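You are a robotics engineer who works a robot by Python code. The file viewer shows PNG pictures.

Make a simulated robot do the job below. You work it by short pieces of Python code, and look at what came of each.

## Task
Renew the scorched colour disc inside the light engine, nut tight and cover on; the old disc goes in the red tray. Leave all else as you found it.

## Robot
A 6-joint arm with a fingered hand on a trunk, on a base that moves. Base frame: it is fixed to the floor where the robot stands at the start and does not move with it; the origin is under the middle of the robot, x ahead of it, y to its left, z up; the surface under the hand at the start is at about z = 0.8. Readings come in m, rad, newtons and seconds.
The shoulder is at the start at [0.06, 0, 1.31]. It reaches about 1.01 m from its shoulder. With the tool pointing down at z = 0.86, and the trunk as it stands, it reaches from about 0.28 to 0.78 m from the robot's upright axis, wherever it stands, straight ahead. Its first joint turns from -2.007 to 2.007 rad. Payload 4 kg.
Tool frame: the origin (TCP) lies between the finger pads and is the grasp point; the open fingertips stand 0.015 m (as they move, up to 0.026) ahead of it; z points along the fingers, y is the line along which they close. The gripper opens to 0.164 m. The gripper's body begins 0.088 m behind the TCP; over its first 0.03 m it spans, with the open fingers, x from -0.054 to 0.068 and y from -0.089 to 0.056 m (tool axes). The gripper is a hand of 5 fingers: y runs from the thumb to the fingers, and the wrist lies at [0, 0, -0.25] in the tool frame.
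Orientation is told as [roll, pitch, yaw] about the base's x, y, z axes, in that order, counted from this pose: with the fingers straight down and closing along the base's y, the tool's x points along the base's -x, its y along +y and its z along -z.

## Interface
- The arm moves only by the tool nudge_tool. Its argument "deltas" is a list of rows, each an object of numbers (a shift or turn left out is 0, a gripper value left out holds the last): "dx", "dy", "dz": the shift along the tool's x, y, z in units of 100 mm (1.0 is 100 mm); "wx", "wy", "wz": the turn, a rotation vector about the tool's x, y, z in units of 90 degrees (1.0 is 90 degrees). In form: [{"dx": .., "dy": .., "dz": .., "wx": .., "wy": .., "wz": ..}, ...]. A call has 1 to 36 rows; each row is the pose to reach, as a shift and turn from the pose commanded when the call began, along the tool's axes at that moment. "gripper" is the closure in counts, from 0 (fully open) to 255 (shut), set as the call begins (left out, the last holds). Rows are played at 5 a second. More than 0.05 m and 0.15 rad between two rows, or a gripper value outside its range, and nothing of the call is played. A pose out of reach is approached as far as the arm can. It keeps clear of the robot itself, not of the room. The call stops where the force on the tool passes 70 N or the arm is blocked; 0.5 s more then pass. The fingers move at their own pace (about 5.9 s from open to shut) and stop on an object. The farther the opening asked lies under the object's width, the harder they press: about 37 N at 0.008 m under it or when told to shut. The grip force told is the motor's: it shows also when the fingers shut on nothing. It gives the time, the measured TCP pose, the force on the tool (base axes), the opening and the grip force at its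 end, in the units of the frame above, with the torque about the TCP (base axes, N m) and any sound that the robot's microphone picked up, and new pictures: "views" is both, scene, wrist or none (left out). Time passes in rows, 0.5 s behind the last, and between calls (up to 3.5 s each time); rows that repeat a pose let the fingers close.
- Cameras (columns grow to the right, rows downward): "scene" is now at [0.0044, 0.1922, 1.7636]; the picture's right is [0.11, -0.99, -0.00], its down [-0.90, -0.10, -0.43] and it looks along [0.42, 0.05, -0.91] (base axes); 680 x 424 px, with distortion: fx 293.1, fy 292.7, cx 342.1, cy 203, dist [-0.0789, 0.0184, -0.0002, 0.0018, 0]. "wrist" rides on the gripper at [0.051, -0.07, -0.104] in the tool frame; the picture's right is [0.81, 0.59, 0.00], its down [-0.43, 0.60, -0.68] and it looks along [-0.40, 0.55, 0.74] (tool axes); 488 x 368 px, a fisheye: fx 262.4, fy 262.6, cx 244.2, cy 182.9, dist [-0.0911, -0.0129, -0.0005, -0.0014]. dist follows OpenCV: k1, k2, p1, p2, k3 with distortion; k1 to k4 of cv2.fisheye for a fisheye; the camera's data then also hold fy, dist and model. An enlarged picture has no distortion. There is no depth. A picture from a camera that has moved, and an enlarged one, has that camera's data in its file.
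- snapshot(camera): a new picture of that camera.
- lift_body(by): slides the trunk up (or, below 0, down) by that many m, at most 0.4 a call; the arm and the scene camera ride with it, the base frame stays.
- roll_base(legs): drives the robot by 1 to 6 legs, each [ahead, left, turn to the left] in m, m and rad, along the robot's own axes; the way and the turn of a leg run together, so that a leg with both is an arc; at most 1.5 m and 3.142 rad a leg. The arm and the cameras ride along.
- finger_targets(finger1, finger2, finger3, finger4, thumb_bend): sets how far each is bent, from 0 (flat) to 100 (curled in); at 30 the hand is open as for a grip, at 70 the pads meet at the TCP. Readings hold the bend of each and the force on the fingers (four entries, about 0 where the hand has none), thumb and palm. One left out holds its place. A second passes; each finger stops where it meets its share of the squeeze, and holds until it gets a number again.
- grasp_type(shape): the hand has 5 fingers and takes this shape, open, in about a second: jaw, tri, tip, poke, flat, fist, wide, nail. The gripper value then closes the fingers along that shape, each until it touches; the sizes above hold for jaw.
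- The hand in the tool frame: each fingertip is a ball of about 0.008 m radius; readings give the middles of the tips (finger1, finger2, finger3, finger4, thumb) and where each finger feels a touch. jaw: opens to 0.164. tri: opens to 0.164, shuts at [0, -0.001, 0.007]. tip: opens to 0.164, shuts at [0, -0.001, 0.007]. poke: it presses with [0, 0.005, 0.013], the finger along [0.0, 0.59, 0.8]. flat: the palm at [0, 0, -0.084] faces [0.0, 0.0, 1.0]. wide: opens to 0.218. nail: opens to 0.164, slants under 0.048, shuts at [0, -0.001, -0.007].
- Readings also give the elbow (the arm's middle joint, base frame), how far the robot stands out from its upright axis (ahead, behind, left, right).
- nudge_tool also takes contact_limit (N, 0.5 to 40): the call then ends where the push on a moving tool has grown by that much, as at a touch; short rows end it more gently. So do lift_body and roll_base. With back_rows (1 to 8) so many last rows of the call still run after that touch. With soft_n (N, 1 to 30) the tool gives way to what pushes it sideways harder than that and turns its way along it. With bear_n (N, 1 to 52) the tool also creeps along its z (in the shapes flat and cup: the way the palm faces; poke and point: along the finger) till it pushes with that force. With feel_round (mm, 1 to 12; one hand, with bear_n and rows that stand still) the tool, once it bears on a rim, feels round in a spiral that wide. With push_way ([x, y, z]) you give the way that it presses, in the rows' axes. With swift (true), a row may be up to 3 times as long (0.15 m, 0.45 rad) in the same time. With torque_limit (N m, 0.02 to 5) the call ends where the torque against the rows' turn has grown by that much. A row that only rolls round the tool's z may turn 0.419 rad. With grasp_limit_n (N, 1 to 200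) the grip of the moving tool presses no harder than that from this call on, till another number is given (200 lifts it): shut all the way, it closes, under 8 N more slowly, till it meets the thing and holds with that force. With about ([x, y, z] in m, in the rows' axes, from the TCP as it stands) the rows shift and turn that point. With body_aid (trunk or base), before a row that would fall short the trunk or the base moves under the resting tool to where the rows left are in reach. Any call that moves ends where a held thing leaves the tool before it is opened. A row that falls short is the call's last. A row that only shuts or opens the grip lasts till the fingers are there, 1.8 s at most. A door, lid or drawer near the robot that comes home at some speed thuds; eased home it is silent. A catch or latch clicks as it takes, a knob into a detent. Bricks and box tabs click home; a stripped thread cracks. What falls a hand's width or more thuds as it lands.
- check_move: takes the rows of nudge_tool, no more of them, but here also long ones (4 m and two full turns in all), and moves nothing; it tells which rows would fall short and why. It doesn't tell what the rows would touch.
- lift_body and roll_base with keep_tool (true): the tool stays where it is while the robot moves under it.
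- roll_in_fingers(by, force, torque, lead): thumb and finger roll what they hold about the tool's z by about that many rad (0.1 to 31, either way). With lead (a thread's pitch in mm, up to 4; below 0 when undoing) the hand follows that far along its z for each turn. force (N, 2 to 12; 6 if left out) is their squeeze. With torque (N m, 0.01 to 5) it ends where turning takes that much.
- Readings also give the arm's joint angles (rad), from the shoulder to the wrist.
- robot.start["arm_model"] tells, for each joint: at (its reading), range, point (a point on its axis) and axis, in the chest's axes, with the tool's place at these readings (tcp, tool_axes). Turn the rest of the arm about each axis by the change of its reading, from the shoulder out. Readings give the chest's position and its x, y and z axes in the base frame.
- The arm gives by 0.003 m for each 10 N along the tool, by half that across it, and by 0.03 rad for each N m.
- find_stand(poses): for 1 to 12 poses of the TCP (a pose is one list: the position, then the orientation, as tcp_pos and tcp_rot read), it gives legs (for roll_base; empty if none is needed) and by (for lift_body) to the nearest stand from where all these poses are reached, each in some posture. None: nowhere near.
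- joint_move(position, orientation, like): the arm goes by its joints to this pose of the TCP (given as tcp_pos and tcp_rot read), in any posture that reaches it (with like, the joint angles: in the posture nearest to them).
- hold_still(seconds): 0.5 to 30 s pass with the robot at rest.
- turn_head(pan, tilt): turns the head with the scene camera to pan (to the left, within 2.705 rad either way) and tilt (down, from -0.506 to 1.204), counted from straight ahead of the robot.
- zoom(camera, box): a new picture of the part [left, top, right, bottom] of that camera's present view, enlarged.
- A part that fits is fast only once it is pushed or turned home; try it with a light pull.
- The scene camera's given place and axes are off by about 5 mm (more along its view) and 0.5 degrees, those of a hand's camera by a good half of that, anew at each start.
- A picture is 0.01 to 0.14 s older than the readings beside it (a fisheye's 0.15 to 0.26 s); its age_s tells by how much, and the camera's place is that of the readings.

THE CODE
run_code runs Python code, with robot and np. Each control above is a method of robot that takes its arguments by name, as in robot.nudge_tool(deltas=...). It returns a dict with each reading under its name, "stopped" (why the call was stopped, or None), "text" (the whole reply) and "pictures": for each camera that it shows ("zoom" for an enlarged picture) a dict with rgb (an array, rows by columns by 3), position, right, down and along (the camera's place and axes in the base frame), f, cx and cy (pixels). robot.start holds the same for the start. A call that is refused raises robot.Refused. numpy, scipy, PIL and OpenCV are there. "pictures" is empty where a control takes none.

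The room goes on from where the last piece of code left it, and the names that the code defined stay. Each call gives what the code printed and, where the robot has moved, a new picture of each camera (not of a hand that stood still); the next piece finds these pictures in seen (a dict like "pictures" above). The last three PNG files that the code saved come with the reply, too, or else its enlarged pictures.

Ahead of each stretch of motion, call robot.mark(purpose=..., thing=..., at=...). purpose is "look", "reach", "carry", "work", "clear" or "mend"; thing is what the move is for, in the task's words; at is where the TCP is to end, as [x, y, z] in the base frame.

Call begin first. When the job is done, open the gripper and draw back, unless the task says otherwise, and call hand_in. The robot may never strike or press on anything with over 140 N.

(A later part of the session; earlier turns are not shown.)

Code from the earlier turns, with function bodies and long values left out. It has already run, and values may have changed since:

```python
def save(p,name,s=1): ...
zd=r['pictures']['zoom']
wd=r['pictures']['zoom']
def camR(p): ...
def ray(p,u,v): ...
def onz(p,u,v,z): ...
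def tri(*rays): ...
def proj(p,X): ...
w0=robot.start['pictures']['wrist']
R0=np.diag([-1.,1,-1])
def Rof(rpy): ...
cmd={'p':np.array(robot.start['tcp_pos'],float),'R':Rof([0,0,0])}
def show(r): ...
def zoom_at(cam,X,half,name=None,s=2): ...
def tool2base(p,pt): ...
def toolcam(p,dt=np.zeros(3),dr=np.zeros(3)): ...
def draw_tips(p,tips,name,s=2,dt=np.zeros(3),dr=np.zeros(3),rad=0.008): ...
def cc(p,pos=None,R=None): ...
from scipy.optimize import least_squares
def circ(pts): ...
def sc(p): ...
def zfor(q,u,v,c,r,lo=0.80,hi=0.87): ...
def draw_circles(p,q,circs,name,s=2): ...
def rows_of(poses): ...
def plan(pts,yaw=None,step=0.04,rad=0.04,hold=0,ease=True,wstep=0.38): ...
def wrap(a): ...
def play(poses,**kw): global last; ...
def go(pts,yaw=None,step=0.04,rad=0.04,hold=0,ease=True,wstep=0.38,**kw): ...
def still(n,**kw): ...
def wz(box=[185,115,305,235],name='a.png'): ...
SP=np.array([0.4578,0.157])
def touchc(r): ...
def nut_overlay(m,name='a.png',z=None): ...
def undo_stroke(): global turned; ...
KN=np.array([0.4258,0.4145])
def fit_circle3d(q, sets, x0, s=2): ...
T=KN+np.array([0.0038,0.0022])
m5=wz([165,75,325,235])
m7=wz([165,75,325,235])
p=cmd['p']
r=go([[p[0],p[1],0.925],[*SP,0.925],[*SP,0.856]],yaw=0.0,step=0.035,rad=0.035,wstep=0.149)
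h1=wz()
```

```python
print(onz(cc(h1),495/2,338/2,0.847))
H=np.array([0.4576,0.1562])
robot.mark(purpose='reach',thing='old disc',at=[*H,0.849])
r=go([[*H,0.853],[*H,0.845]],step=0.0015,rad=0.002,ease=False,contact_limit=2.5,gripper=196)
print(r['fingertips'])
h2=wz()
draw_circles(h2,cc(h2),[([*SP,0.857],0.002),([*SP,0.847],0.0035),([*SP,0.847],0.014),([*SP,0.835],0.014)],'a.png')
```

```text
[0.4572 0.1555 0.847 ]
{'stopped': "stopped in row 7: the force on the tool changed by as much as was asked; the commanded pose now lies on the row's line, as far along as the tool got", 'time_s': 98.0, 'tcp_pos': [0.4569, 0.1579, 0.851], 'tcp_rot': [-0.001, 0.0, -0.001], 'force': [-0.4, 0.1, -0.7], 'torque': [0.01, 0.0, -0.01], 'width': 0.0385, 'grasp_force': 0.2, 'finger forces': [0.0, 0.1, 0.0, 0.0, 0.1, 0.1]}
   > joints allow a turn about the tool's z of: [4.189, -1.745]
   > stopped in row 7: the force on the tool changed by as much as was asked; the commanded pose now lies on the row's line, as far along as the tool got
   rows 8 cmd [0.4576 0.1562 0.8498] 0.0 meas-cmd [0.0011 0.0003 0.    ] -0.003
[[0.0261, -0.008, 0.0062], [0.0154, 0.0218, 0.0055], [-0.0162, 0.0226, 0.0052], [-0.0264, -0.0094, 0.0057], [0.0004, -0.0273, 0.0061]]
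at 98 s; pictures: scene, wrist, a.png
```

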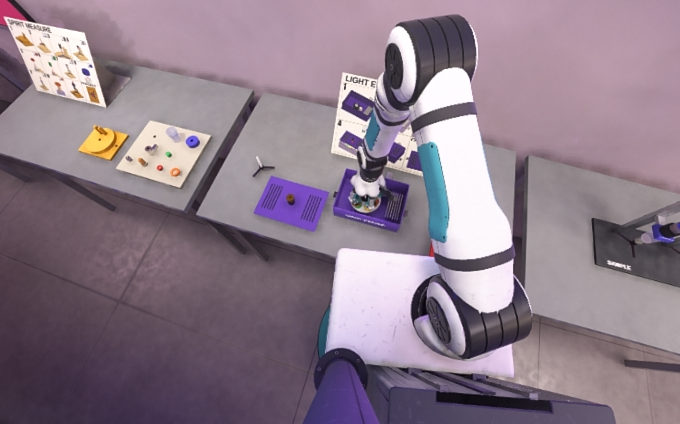

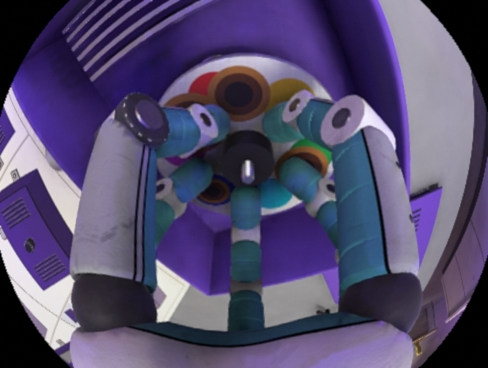

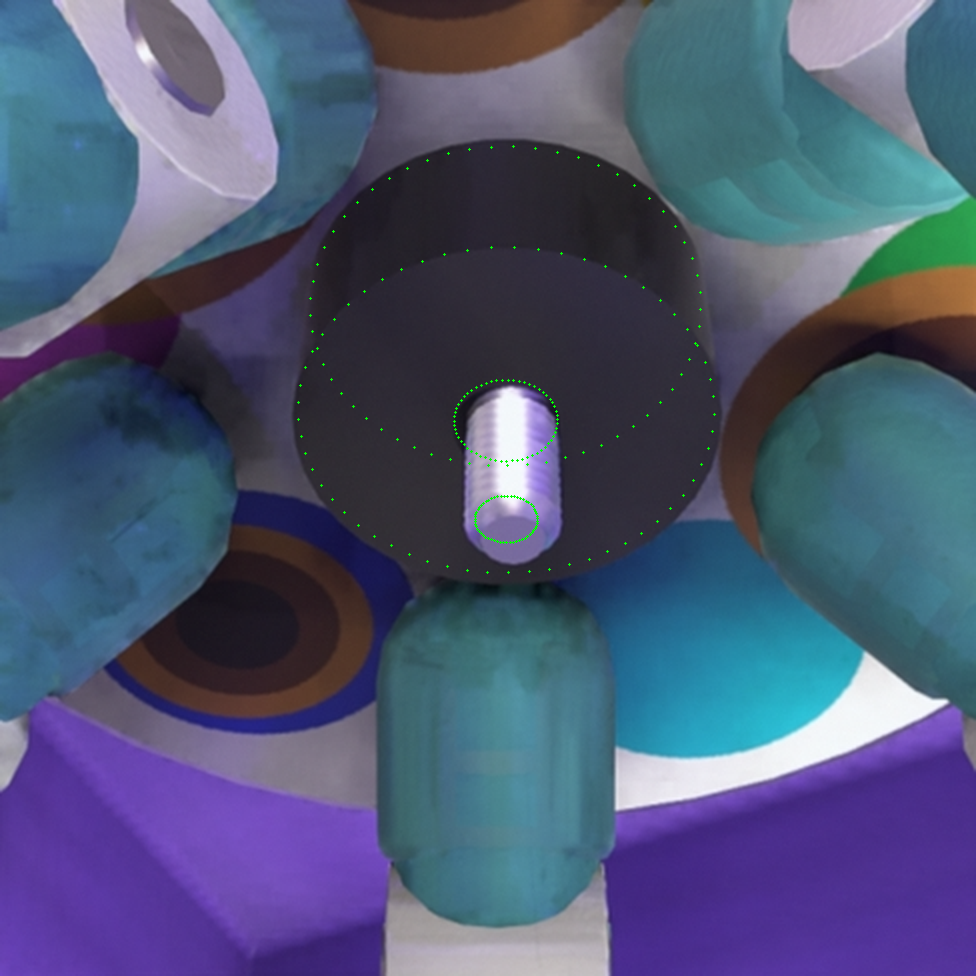

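```python
cmd['p'][2]=0.8493
robot.mark(purpose='reach',thing='old disc',at=[*H,0.8495])
r=go([[*H,0.8495]],hold=5,gripper=228)
touchc(r); print(r['fingertips'])
h3=wz(name='b.png')
robot.mark(purpose='carry',thing='old disc',at=[*H,0.885])
r=go([[*H,0.885]],step=0.005,contact_limit=6)
touchc(r); print(r['fingertips'])
h4=wz(name='a.png')
zoom_at('scene',[0.46,0.16,0.86],30,'c.png',1.5);
```

```text
{'stopped': None, 'time_s': 100.0, 'tcp_pos': [0.4568, 0.158, 0.851], 'tcp_rot': [-0.001, 0.0, -0.001], 'force': [0.8, 0.2, 0.2], 'torque': [0.02, -0.01, -0.02], 'width': 0.0251, 'grasp_force': 10.4, 'finger forces': [9.5, 9.6, 9.9, 8.6, 9.9, 0.0]}
   > mean force: [0.03, -0.22, -0.01]
   > touch: [[0.0131, -0.0033, 0.0062], [0.0087, 0.0115, 0.0058], [-0.0084, 0.0112, 0.0058], [-0.0134, -0.0038, 0.006], [-0.0004, -0.0141, 0.0053]]
   > joints allow a turn about the tool's z of: [4.189, -1.745]
   rows 6 cmd [0.4576 0.1562 0.8495] 0.0 meas-cmd [0.001  0.0004 0.0003] -0.003
touch circle [-0.0001  0.0002  0.014 ] tips [0.0001 0.0002 0.019 ] base [0.4576 0.1564 0.8495]
[[0.018, -0.006, 0.0058], [0.0112, 0.0156, 0.006], [-0.0104, 0.0162, 0.0064], [-0.0177, -0.0057, 0.0051], [-0.0004, -0.0189, 0.0058]]
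{'stopped': None, 'time_s': 102.6, 'tcp_pos': [0.4562, 0.1577, 0.8863], 'tcp_rot': [-0.001, -0.001, -0.001], 'force': [0.0, 0.0, -0.3], 'torque': [0.01, -0.02, 0.02], 'width': 0.0251, 'grasp_force': 11.0, 'finger forces': [9.6, 9.1, 10.0, 8.0, 9.7, 0.0]}
   > touch: [[0.0132, -0.0037, 0.006], [0.0084, 0.0103, 0.006], [-0.0092, 0.0109, 0.0063], [-0.013, -0.0041, 0.0057], [-0.0002, -0.013, 0.0063]]
   > joints allow a turn about the tool's z of: [4.189, -1.745]
   rows 11 cmd [0.4576 0.1562 0.885 ] 0.0 meas-cmd [0.0004 0.0001 0.0001] -0.003
touch circle [-0.0002  0.0004  0.0136] tips [-0.0004 -0.0002  0.0189] base [0.4579 0.1563 0.885 ]
[[0.018, -0.006, 0.0058], [0.0108, 0.0146, 0.0059], [-0.0104, 0.0162, 0.0064], [-0.0183, -0.0064, 0.0061], [-0.0004, -0.0189, 0.0058]]
at 103 s; pictures: scene, wrist, b.png, a.png, c.png
```

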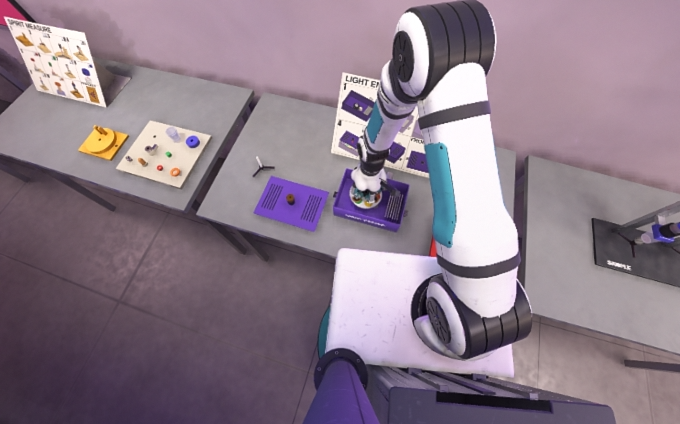

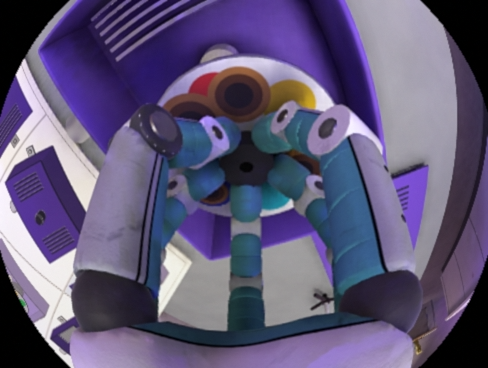

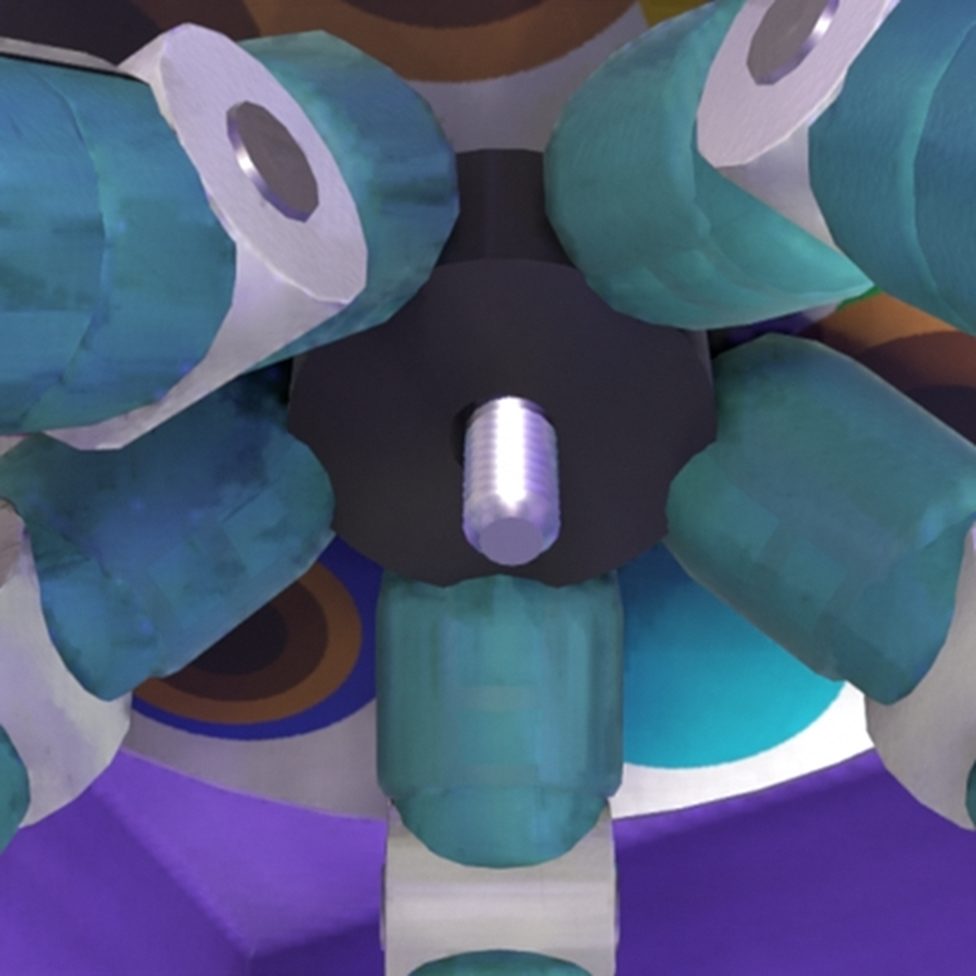

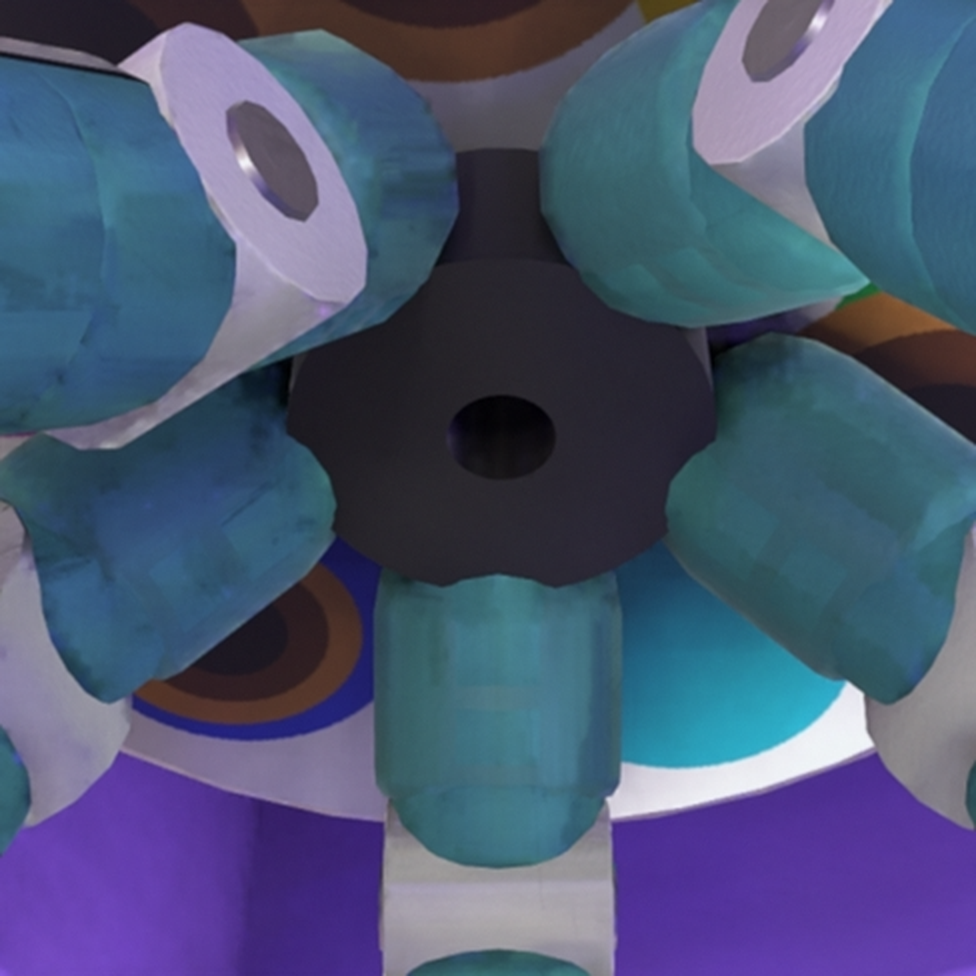

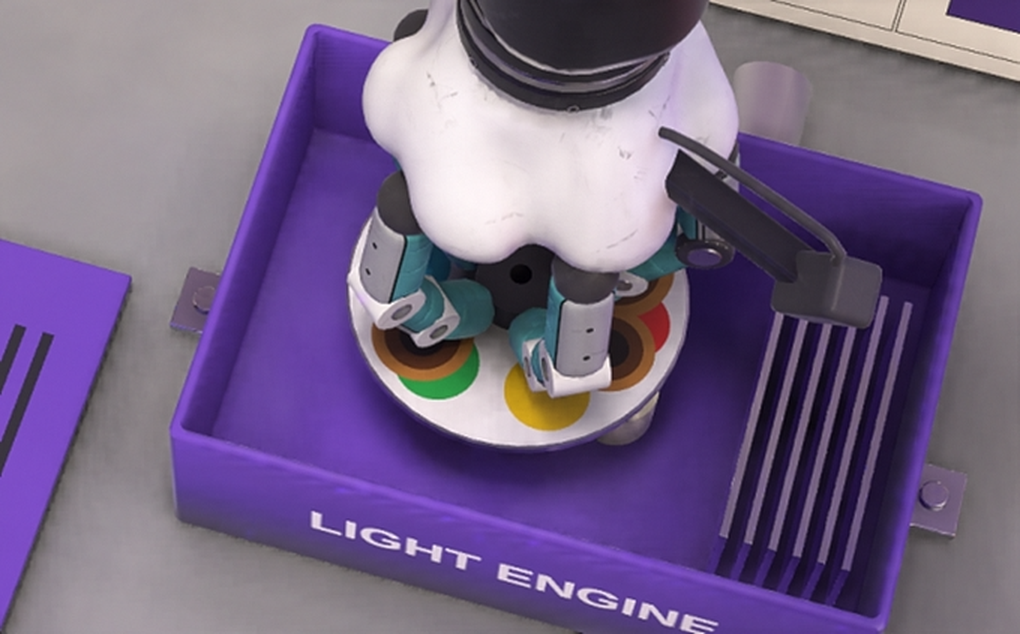

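```python
w0c=cc(w0,np.array(robot.start['tcp_pos']),R0)
print([onz(w0c,u,v,0.82) for u,v in [(320,119),(267,0),(424,85)]], [onz(sc(zd),u/1.5,v/1.5,0.82) for u,v in [(342,318),(620,388),(297,548)]])
print('hub top',tri(ray(sc(zd),512/1.5,169/1.5),ray(cc(wd),526/2,619/2)))
print('cyan',tri(ray(sc(zd),447/1.5,163/1.5),ray(cc(wd),646/2,752/2)))
print(fit_circle3d(cc(wd),[([(217,500),(500,246),(849,585),(580,852),(300,318),(750,352),(300,718),(780,765)],0.055,0)],[0.53,-0.2,0.82,0,0]))
TR=np.array([0.327,-0.168])
P=plan([[*H,0.93],[*TR,0.93],[*TR,0.85]],step=0.035,rad=0.035)
print(robot.check_move(deltas=rows_of(P))['text'])
robot.mark(purpose='carry',thing='old disc',at=[*TR,0.85])
r=play(P)
t1=wz([70,0,420,260],'a.png')
zoom_at('scene',[0.40,-0.17,0.82],60,'c.png',1.5); e1=zoom_at('scene',[0.46,0.16,0.84],30,'b.png',1.5)
```

```text
[array([ 0.4255, -0.0981,  0.82  ]), array([ 0.3955, -0.2579,  0.82  ]), array([ 0.2568, -0.0687,  0.82  ])] [array([ 0.4265, -0.1015,  0.82  ]), array([ 0.3979, -0.2688,  0.82  ]), array([ 0.2767, -0.0708,  0.82  ])]
hub top (array([ 0.5326, -0.2063,  0.8394]), [0.0001, 0.0001])
cyan (array([ 0.5397, -0.1705,  0.8262]), [0.0006, 0.0006])
(array([ 0.5349, -0.2048,  0.8204, -0.0229, -0.0036]), array([ 0.34, -0.25, -0.09,  0.25, -0.05,  0.28, -0.34, -0.15]))
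every row is in reach
fingertips at the last pose, as now bent (base frame): [[0.308, -0.173, 0.845], [0.315, -0.152, 0.845], [0.337, -0.151, 0.845], [0.344, -0.173, 0.845], [0.326, -0.186, 0.845]]
{'stopped': None, 'time_s': 106.3, 'tcp_pos': [0.3249, -0.1679, 0.8505], 'tcp_rot': [0.002, 0.002, 0.001], 'force': [-0.1, -1.0, -0.6], 'torque': [0.01, -0.03, 0.0], 'width': 0.025, 'grasp_force': 10.5, 'finger forces': [9.6, 9.1, 9.6, 8.3, 9.2, 0.0]}
   > touch: [[0.0141, -0.0033, 0.0056], [0.0088, 0.0112, 0.0062], [-0.0092, 0.0111, 0.0058], [-0.0127, -0.0036, 0.0058], [0.0002, -0.0135, 0.0056]]
   > joints allow a turn about the tool's z of: [5.236, -1.047]
   rows 16 cmd [ 0.327 -0.168  0.85 ] 0.0 meas-cmd [-0.0003 -0.0013 -0.0007] -0.001
at 106 s; pictures: scene, wrist, a.png, c.png, b.png
```

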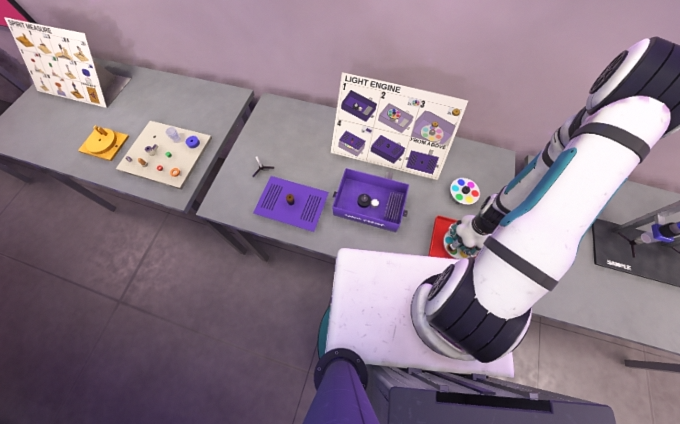

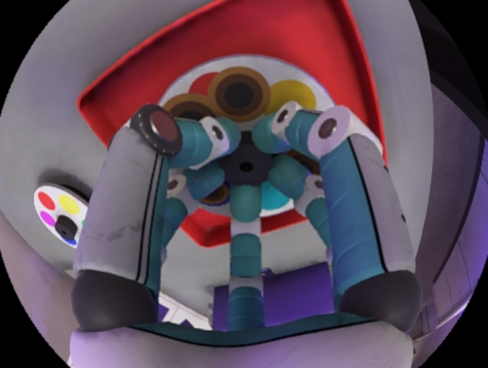

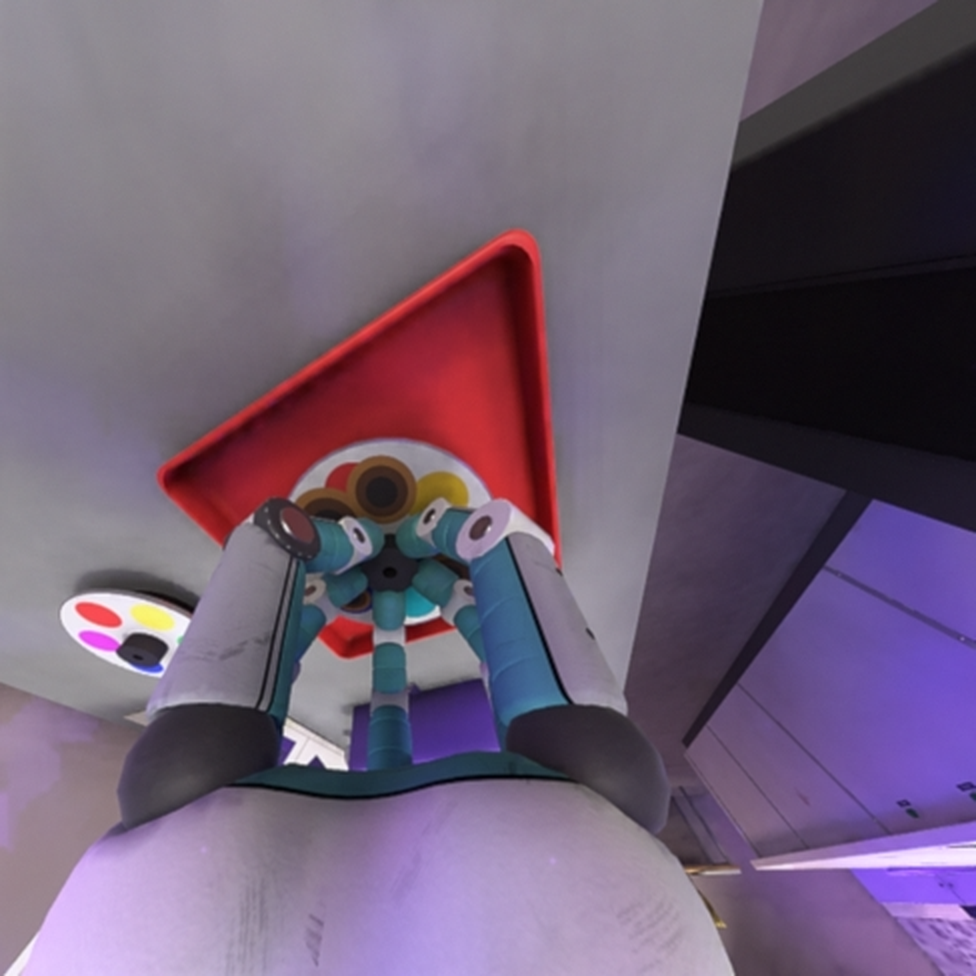

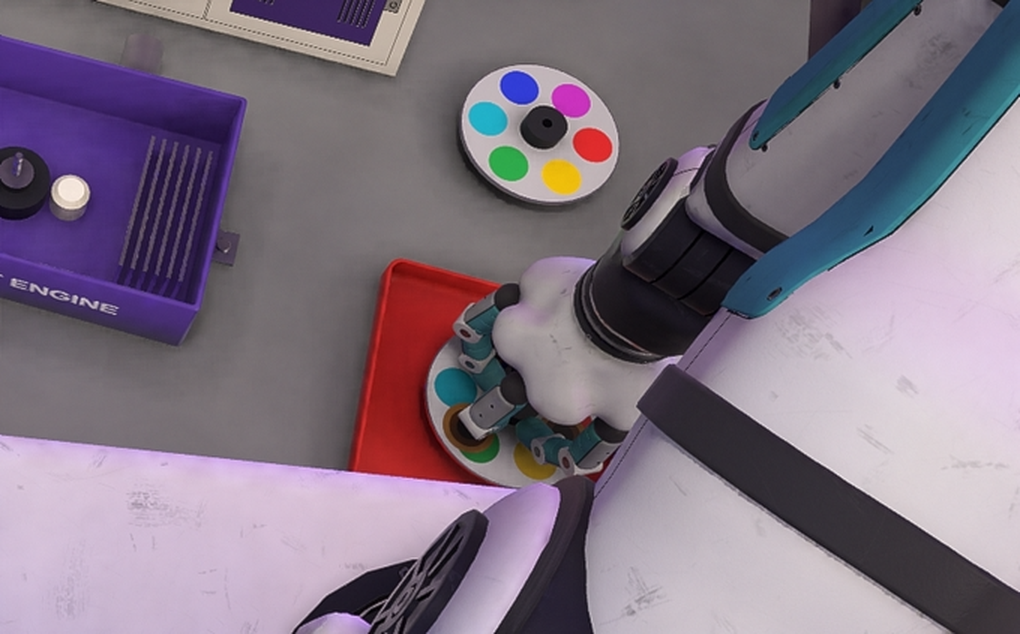

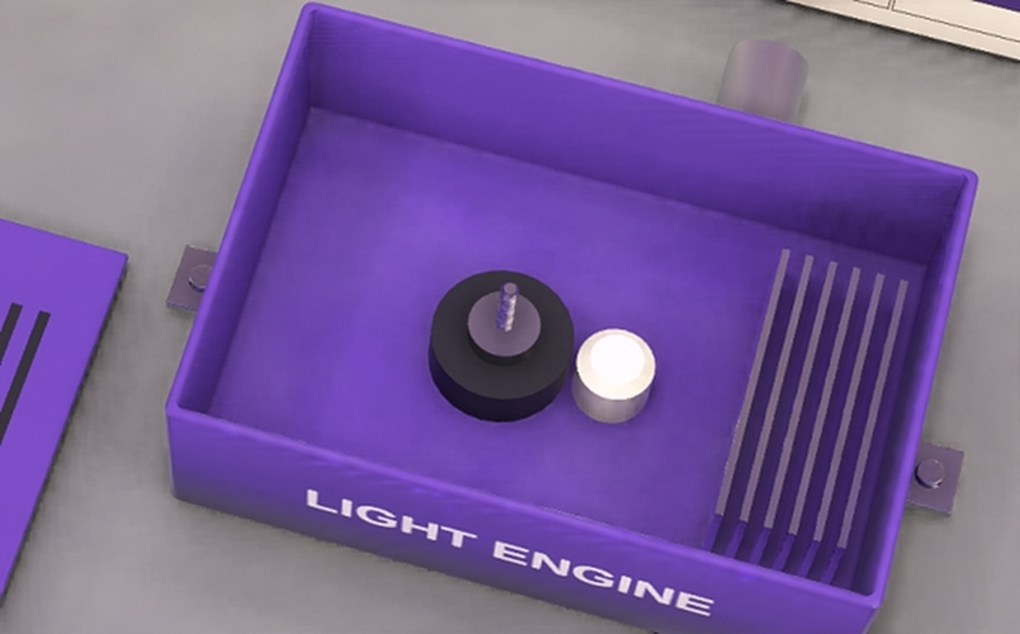

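```python
cs=[onz(cc(t1),u/2,v/2,0.82) for u,v in [(157,475),(527,228),(345,660)]]; print(cs,(cs[1]+cs[2])/2)
t2=wz([20,170,100,260],'b.png')
robot.mark(purpose='carry',thing='old disc',at=[*TR,0.822])
r=go([[*TR,0.812]],step=0.003,ease=False,contact_limit=3)
t3=wz([70,0,420,260],'a.png')
```

```text
[array([ 0.3966, -0.2634,  0.82  ]), array([ 0.2299, -0.2318,  0.82  ]), array([ 0.4307, -0.0914,  0.82  ])] [ 0.3303 -0.1616  0.82  ]
{'stopped': "stopped in row 12: the force on the tool changed by as much as was asked; the commanded pose now lies on the row's line, as far along as the tool got", 'time_s': 109.1, 'tcp_pos': [0.325, -0.1669, 0.8221], 'tcp_rot': [0.002, 0.0, 0.001], 'force': [0.9, 0.4, -0.2], 'torque': [-0.02, -0.03, 0.01], 'width': 0.0253, 'grasp_force': 12.5, 'finger forces': [10.9, 10.7, 11.7, 10.3, 11.6, 0.0]}
   > touch: [[0.0128, -0.0033, 0.0056], [0.0075, 0.0105, 0.006], [-0.0091, 0.01, 0.0061], [-0.0123, -0.0043, 0.0058], [0.0001, -0.0132, 0.0063]]
   > joints allow a turn about the tool's z of: [5.236, -0.873]
   > stopped in row 12: the force on the tool changed by as much as was asked; the commanded pose now lies on the row's line, as far along as the tool got
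   rows 13 cmd [ 0.327  -0.168   0.8209] 0.0 meas-cmd [-0.0002 -0.0003  0.    ] -0.001
at 109 s; pictures: scene, wrist, b.png, a.png
```

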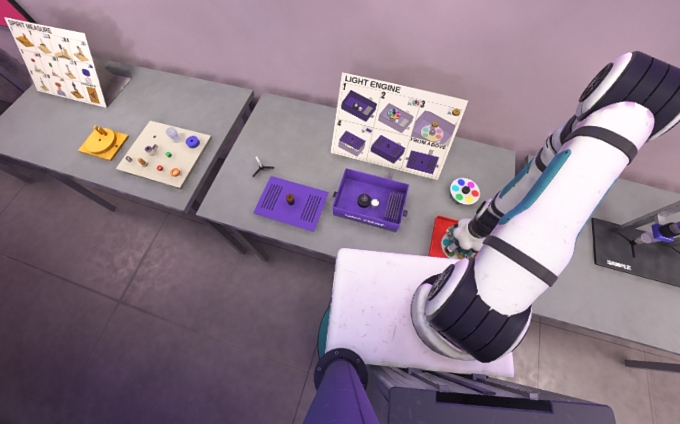

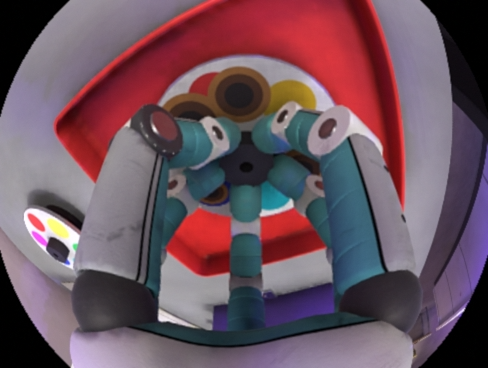

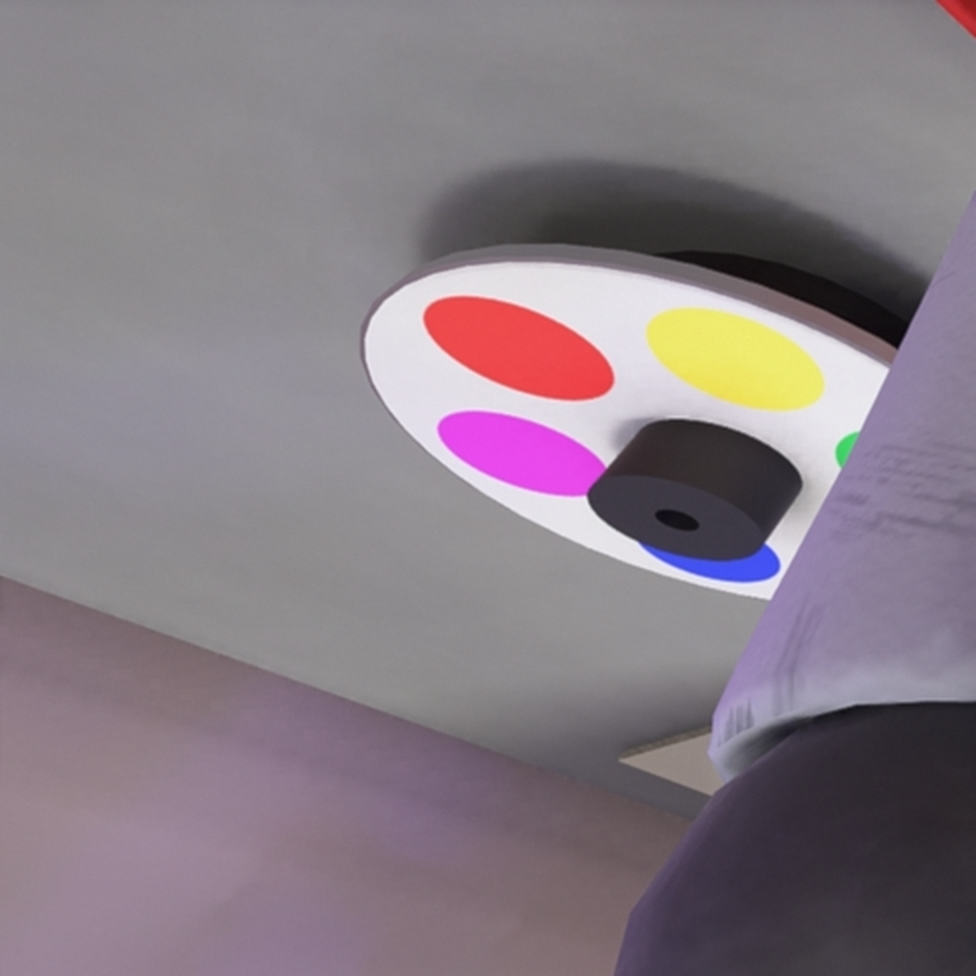

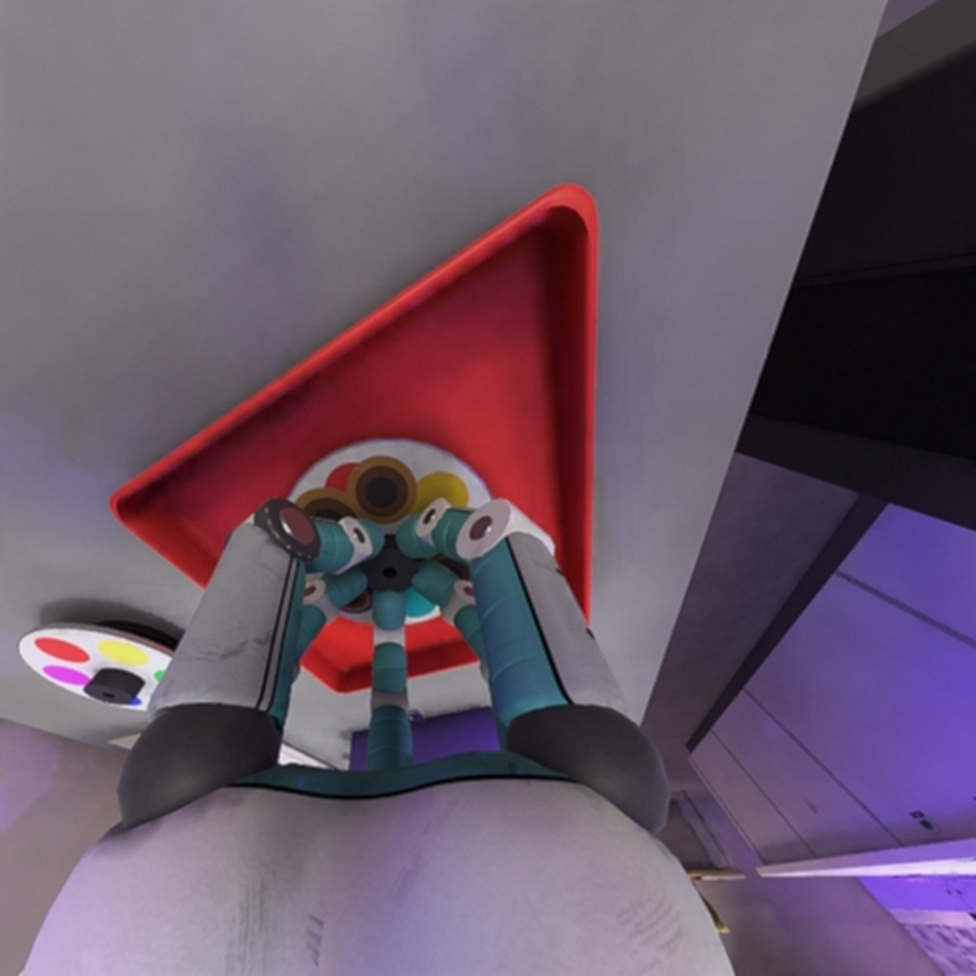

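```python
hub,e=tri(ray(cc(t2),677/2,520/2),ray(cc(wd),526/2,619/2)); print(hub,e)
print('red',tri(ray(cc(t2),518/2,349/2),ray(cc(wd),413/2,390/2)),'yellow',tri(ray(cc(t2),735/2,360/2),ray(cc(wd),638/2,407/2)))
cmd['p'][2]=0.8205
robot.mark(purpose='clear',thing='old disc',at=list(cmd['p']))
r=still(1,gripper=182)
ND=hub[:2].copy()
robot.mark(purpose='reach',thing='new disc',at=[*ND,0.856])
r=go([[*TR,0.89],[*ND,0.89],[*ND,0.856]],step=0.035,rad=0.035)
d1=wz([165,75,325,235])
draw_circles(d1,cc(d1),[([*ND,hub[2]],0.0035),([*ND,hub[2]],0.014),([*ND,hub[2]-0.013],0.014)],'a.png')
```

```text
[ 0.5329 -0.2057  0.8386] [0.0005, 0.0005]
red (array([ 0.5259, -0.2417,  0.8261]), [0.0002, 0.0002]) yellow (array([ 0.4986, -0.2181,  0.8258]), [0.0004, 0.0004])
{'stopped': None, 'time_s': 112.2, 'tcp_pos': [0.3266, -0.1664, 0.8221], 'tcp_rot': [0.001, 0.0, 0.001], 'force': [0.1, -1.4, 3.2], 'torque': [-0.02, -0.03, 0.0], 'width': 0.048, 'grasp_force': 0.1, 'finger forces': [0.9, 0.3, 0.1, 1.4, 0.3, 0.0]}
   > mean force: [0.17, -0.03, 1.48]
   > touch: [[0.0278, -0.0093, 0.0152], -, -, [-0.0293, -0.0081, 0.0153], [0.0008, -0.0324, 0.015]]
   > joints allow a turn about the tool's z of: [5.236, -0.873]
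   rows 1 cmd [ 0.327  -0.168   0.8205] 0.0 meas-cmd [0.0014 0.0002 0.0004] -0.001
{'stopped': None, 'time_s': 115.0, 'tcp_pos': [0.5324, -0.2059, 0.8567], 'tcp_rot': [0.002, 0.002, 0.001], 'force': [0.5, 0.2, -0.8], 'torque': [0.05, -0.03, -0.01], 'width': 0.0474, 'grasp_force': 0.1, 'finger forces': [0.0, 0.1, 0.0, 0.1, 0.0, 0.0]}
   > joints allow a turn about the tool's z of: [4.887, -1.047]
   rows 12 cmd [ 0.5329 -0.2057  0.856 ] 0.0 meas-cmd [ 0.0013 -0.0016 -0.0005] -0.001
at 115 s; pictures: scene, wrist, a.png
```

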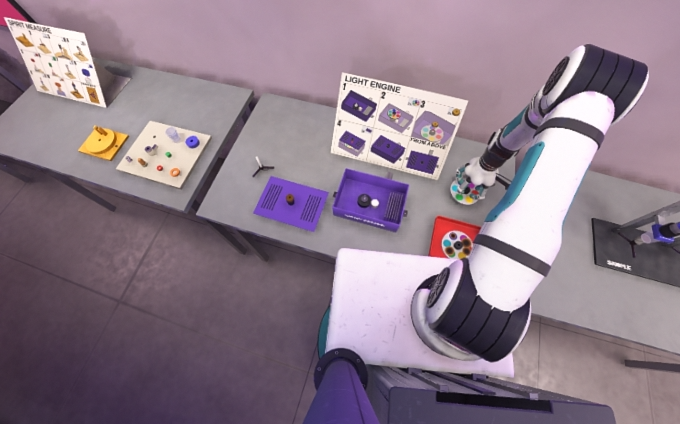

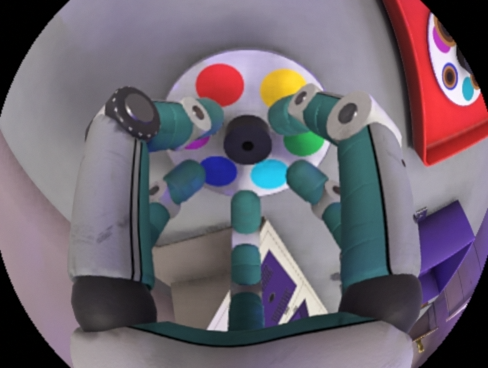

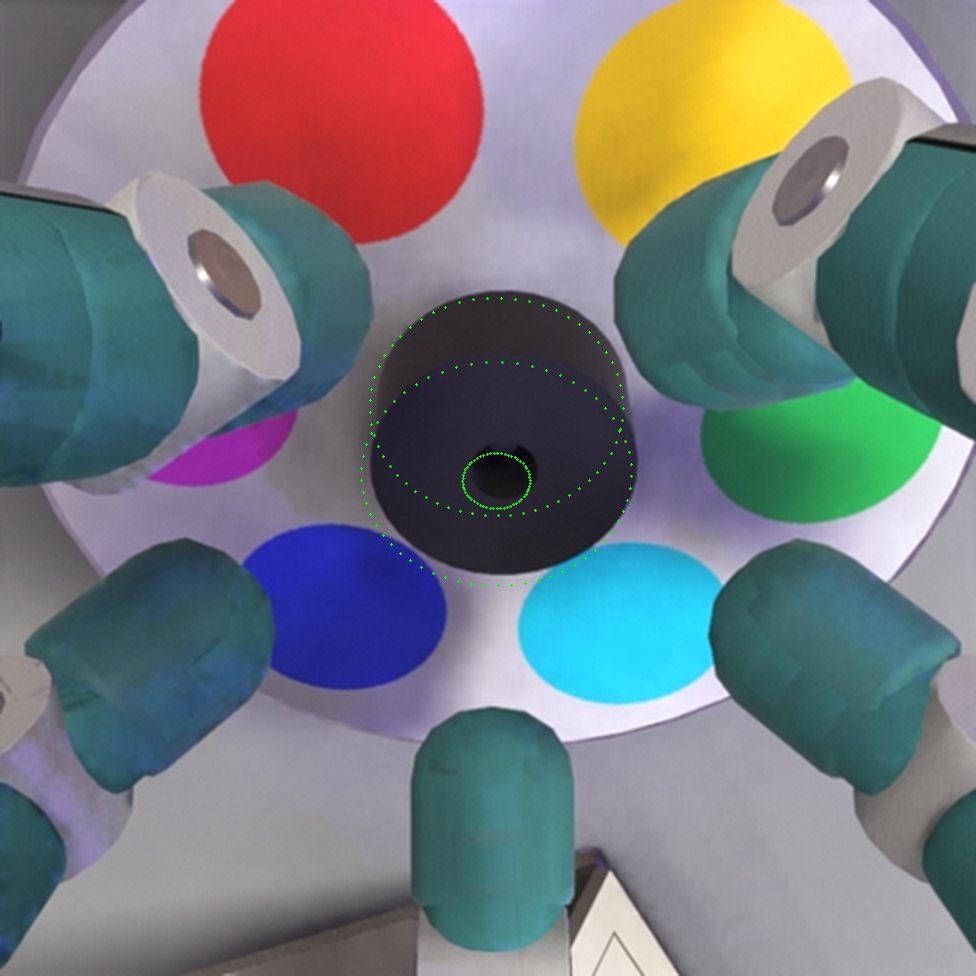

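```python
def fit_level(q,sets,x0,s=2):
    def res(x):
        return [(np.linalg.norm(onz(q,(u+.5)/s-.5,(v+.5)/s-.5,x[2]-dz)[:2]-x[:2])-rr)*1000 for pts,rr,dz in sets for u,v in pts]
    f=least_squares(res,x0,x_scale=[.001]*3); return f.x,np.round(f.fun,2)
a=fit_level(cc(d1),[([(371,462),(636,462),(503,574),(503,355)],0.014,0)],[*ND,0.837]); print(a)
print('old',fit_level(cc(h1),[([(293,328),(697,328),(495,493),(495,165)],0.014,0)],[*SP,0.847]))
print(onz(cc(d1),504/2,471/2,0.837))
G=np.array([0.5325,-0.2053,0.8395])
robot.mark(purpose='reach',thing='new disc',at=list(G))
r=go([G],step=0.004,contact_limit=2.5,gripper=196)
d2=wz()
draw_circles(d2,cc(d2),[([*G[:2],0.837],0.0035),([*G[:2],0.837],0.014),([*G[:2],0.837-0.013],0.014)],'a.png')
```

```text
(array([ 0.5329, -0.2044,  0.8353]), array([ 0.05,  0.05, -0.05, -0.06]))
old (array([0.4576, 0.1559, 0.8464]), array([-0.02, -0.02,  0.01,  0.02]))
[ 0.5321 -0.2053  0.837 ]
{'stopped': None, 'time_s': 117.7, 'tcp_pos': [0.5305, -0.2037, 0.8393], 'tcp_rot': [0.002, 0.0, 0.001], 'force': [0.2, 0.0, -0.3], 'torque': [-0.01, -0.02, 0.01], 'width': 0.0374, 'grasp_force': 0.1, 'finger forces': [0.1, 0.0, 0.0, 0.0, 0.0, 0.0]}
   > joints allow a turn about the tool's z of: [4.887, -1.047]
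   rows 8 cmd [ 0.5325 -0.2053  0.8395] 0.0 meas-cmd [-0.0002  0.0002 -0.0014] -0.001
at 118 s; pictures: scene, wrist, a.png
```

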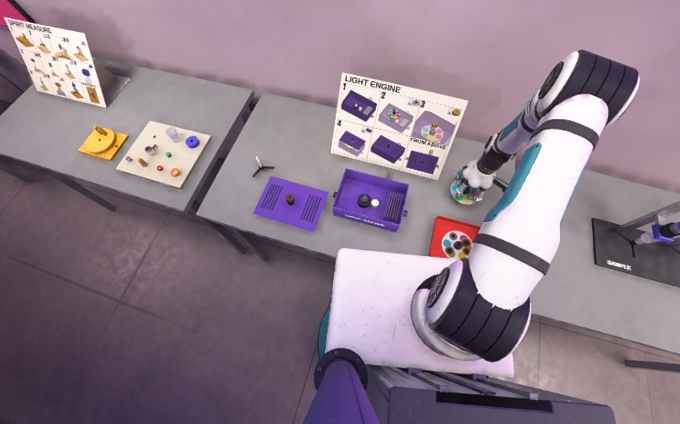

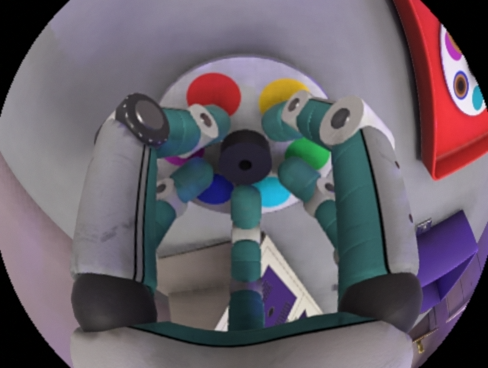

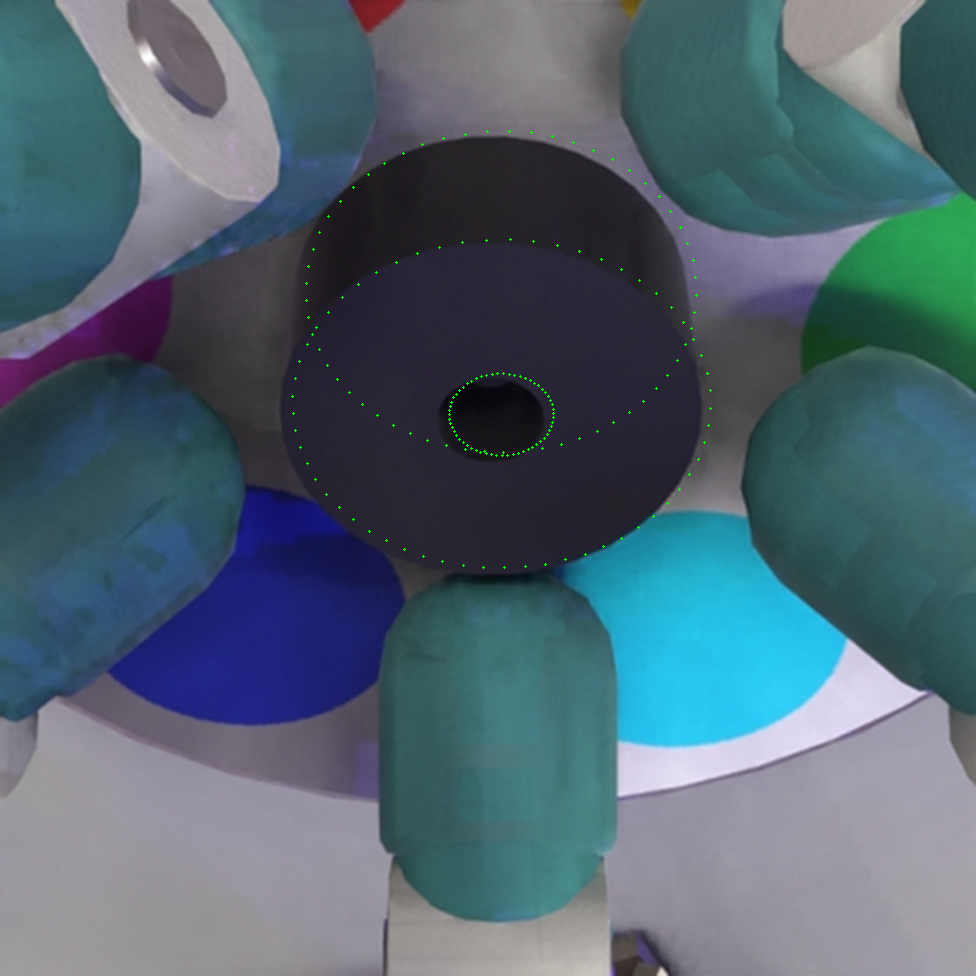

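```python
G=G+np.array([0.0004,-0.0003,-0.0009])
robot.mark(purpose='reach',thing='new disc',at=list(G))
r=go([G],hold=4,gripper=228)
touchc(r)
d3=wz(name='b.png')
robot.mark(purpose='carry',thing='new disc',at=[*G[:2],0.87])
r=go([[*G[:2],0.87]],step=0.006,contact_limit=6)
touchc(r)
d4=wz(name='a.png')
zoom_at('scene',[0.53,-0.2,0.84],30,'c.png',1.5);
```

```text
{'stopped': None, 'time_s': 119.2, 'tcp_pos': [0.5317, -0.2037, 0.8391], 'tcp_rot': [0.002, 0.002, 0.001], 'force': [-0.7, 0.0, 0.8], 'torque': [0.02, 0.01, -0.01], 'width': 0.0247, 'grasp_force': 14.5, 'finger forces': [13.1, 15.2, 12.8, 14.8, 12.6, 0.0]}
   > mean force: [-0.02, 0.25, 0.36]
   > touch: [[0.0125, -0.0052, 0.0057], [0.009, 0.0101, 0.0065], [-0.0092, 0.011, 0.0056], [-0.0138, -0.0042, 0.0069], [-0.0004, -0.0141, 0.0057]]
   > joints allow a turn about the tool's z of: [4.887, -1.047]
   rows 5 cmd [ 0.5329 -0.2056  0.8386] 0.0 meas-cmd [ 0.0006  0.0005 -0.0007] -0.001
touch circle [-0.0005 -0.0001  0.014 ] tips [0.0001 0.0001 0.0192] base [ 0.5331 -0.2056  0.8386]
{'stopped': None, 'time_s': 121.3, 'tcp_pos': [0.531, -0.2049, 0.8703], 'tcp_rot': [0.002, 0.002, 0.001], 'force': [0.6, 0.3, -1.0], 'torque': [0.03, -0.01, -0.02], 'width': 0.0245, 'grasp_force': 15.0, 'finger forces': [13.3, 15.2, 13.0, 15.2, 12.7, 0.0]}
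   > touch: [[0.0136, -0.0051, 0.0058], [0.0086, 0.0107, 0.0073], [-0.0089, 0.0102, 0.0065], [-0.0143, -0.0036, 0.0074], [0.0001, -0.0145, 0.0062]]
   > joints allow a turn about the tool's z of: [4.887, -1.047]
   rows 9 cmd [ 0.5329 -0.2056  0.87  ] 0.0 meas-cmd [-0.0001 -0.0007 -0.0009] -0.001
touch circle [-0.0001 -0.0006  0.0142] tips [0.0001 0.0001 0.0192] base [ 0.5329 -0.2058  0.87  ]
at 121 s; pictures: scene, wrist, b.png, a.png, c.png
```

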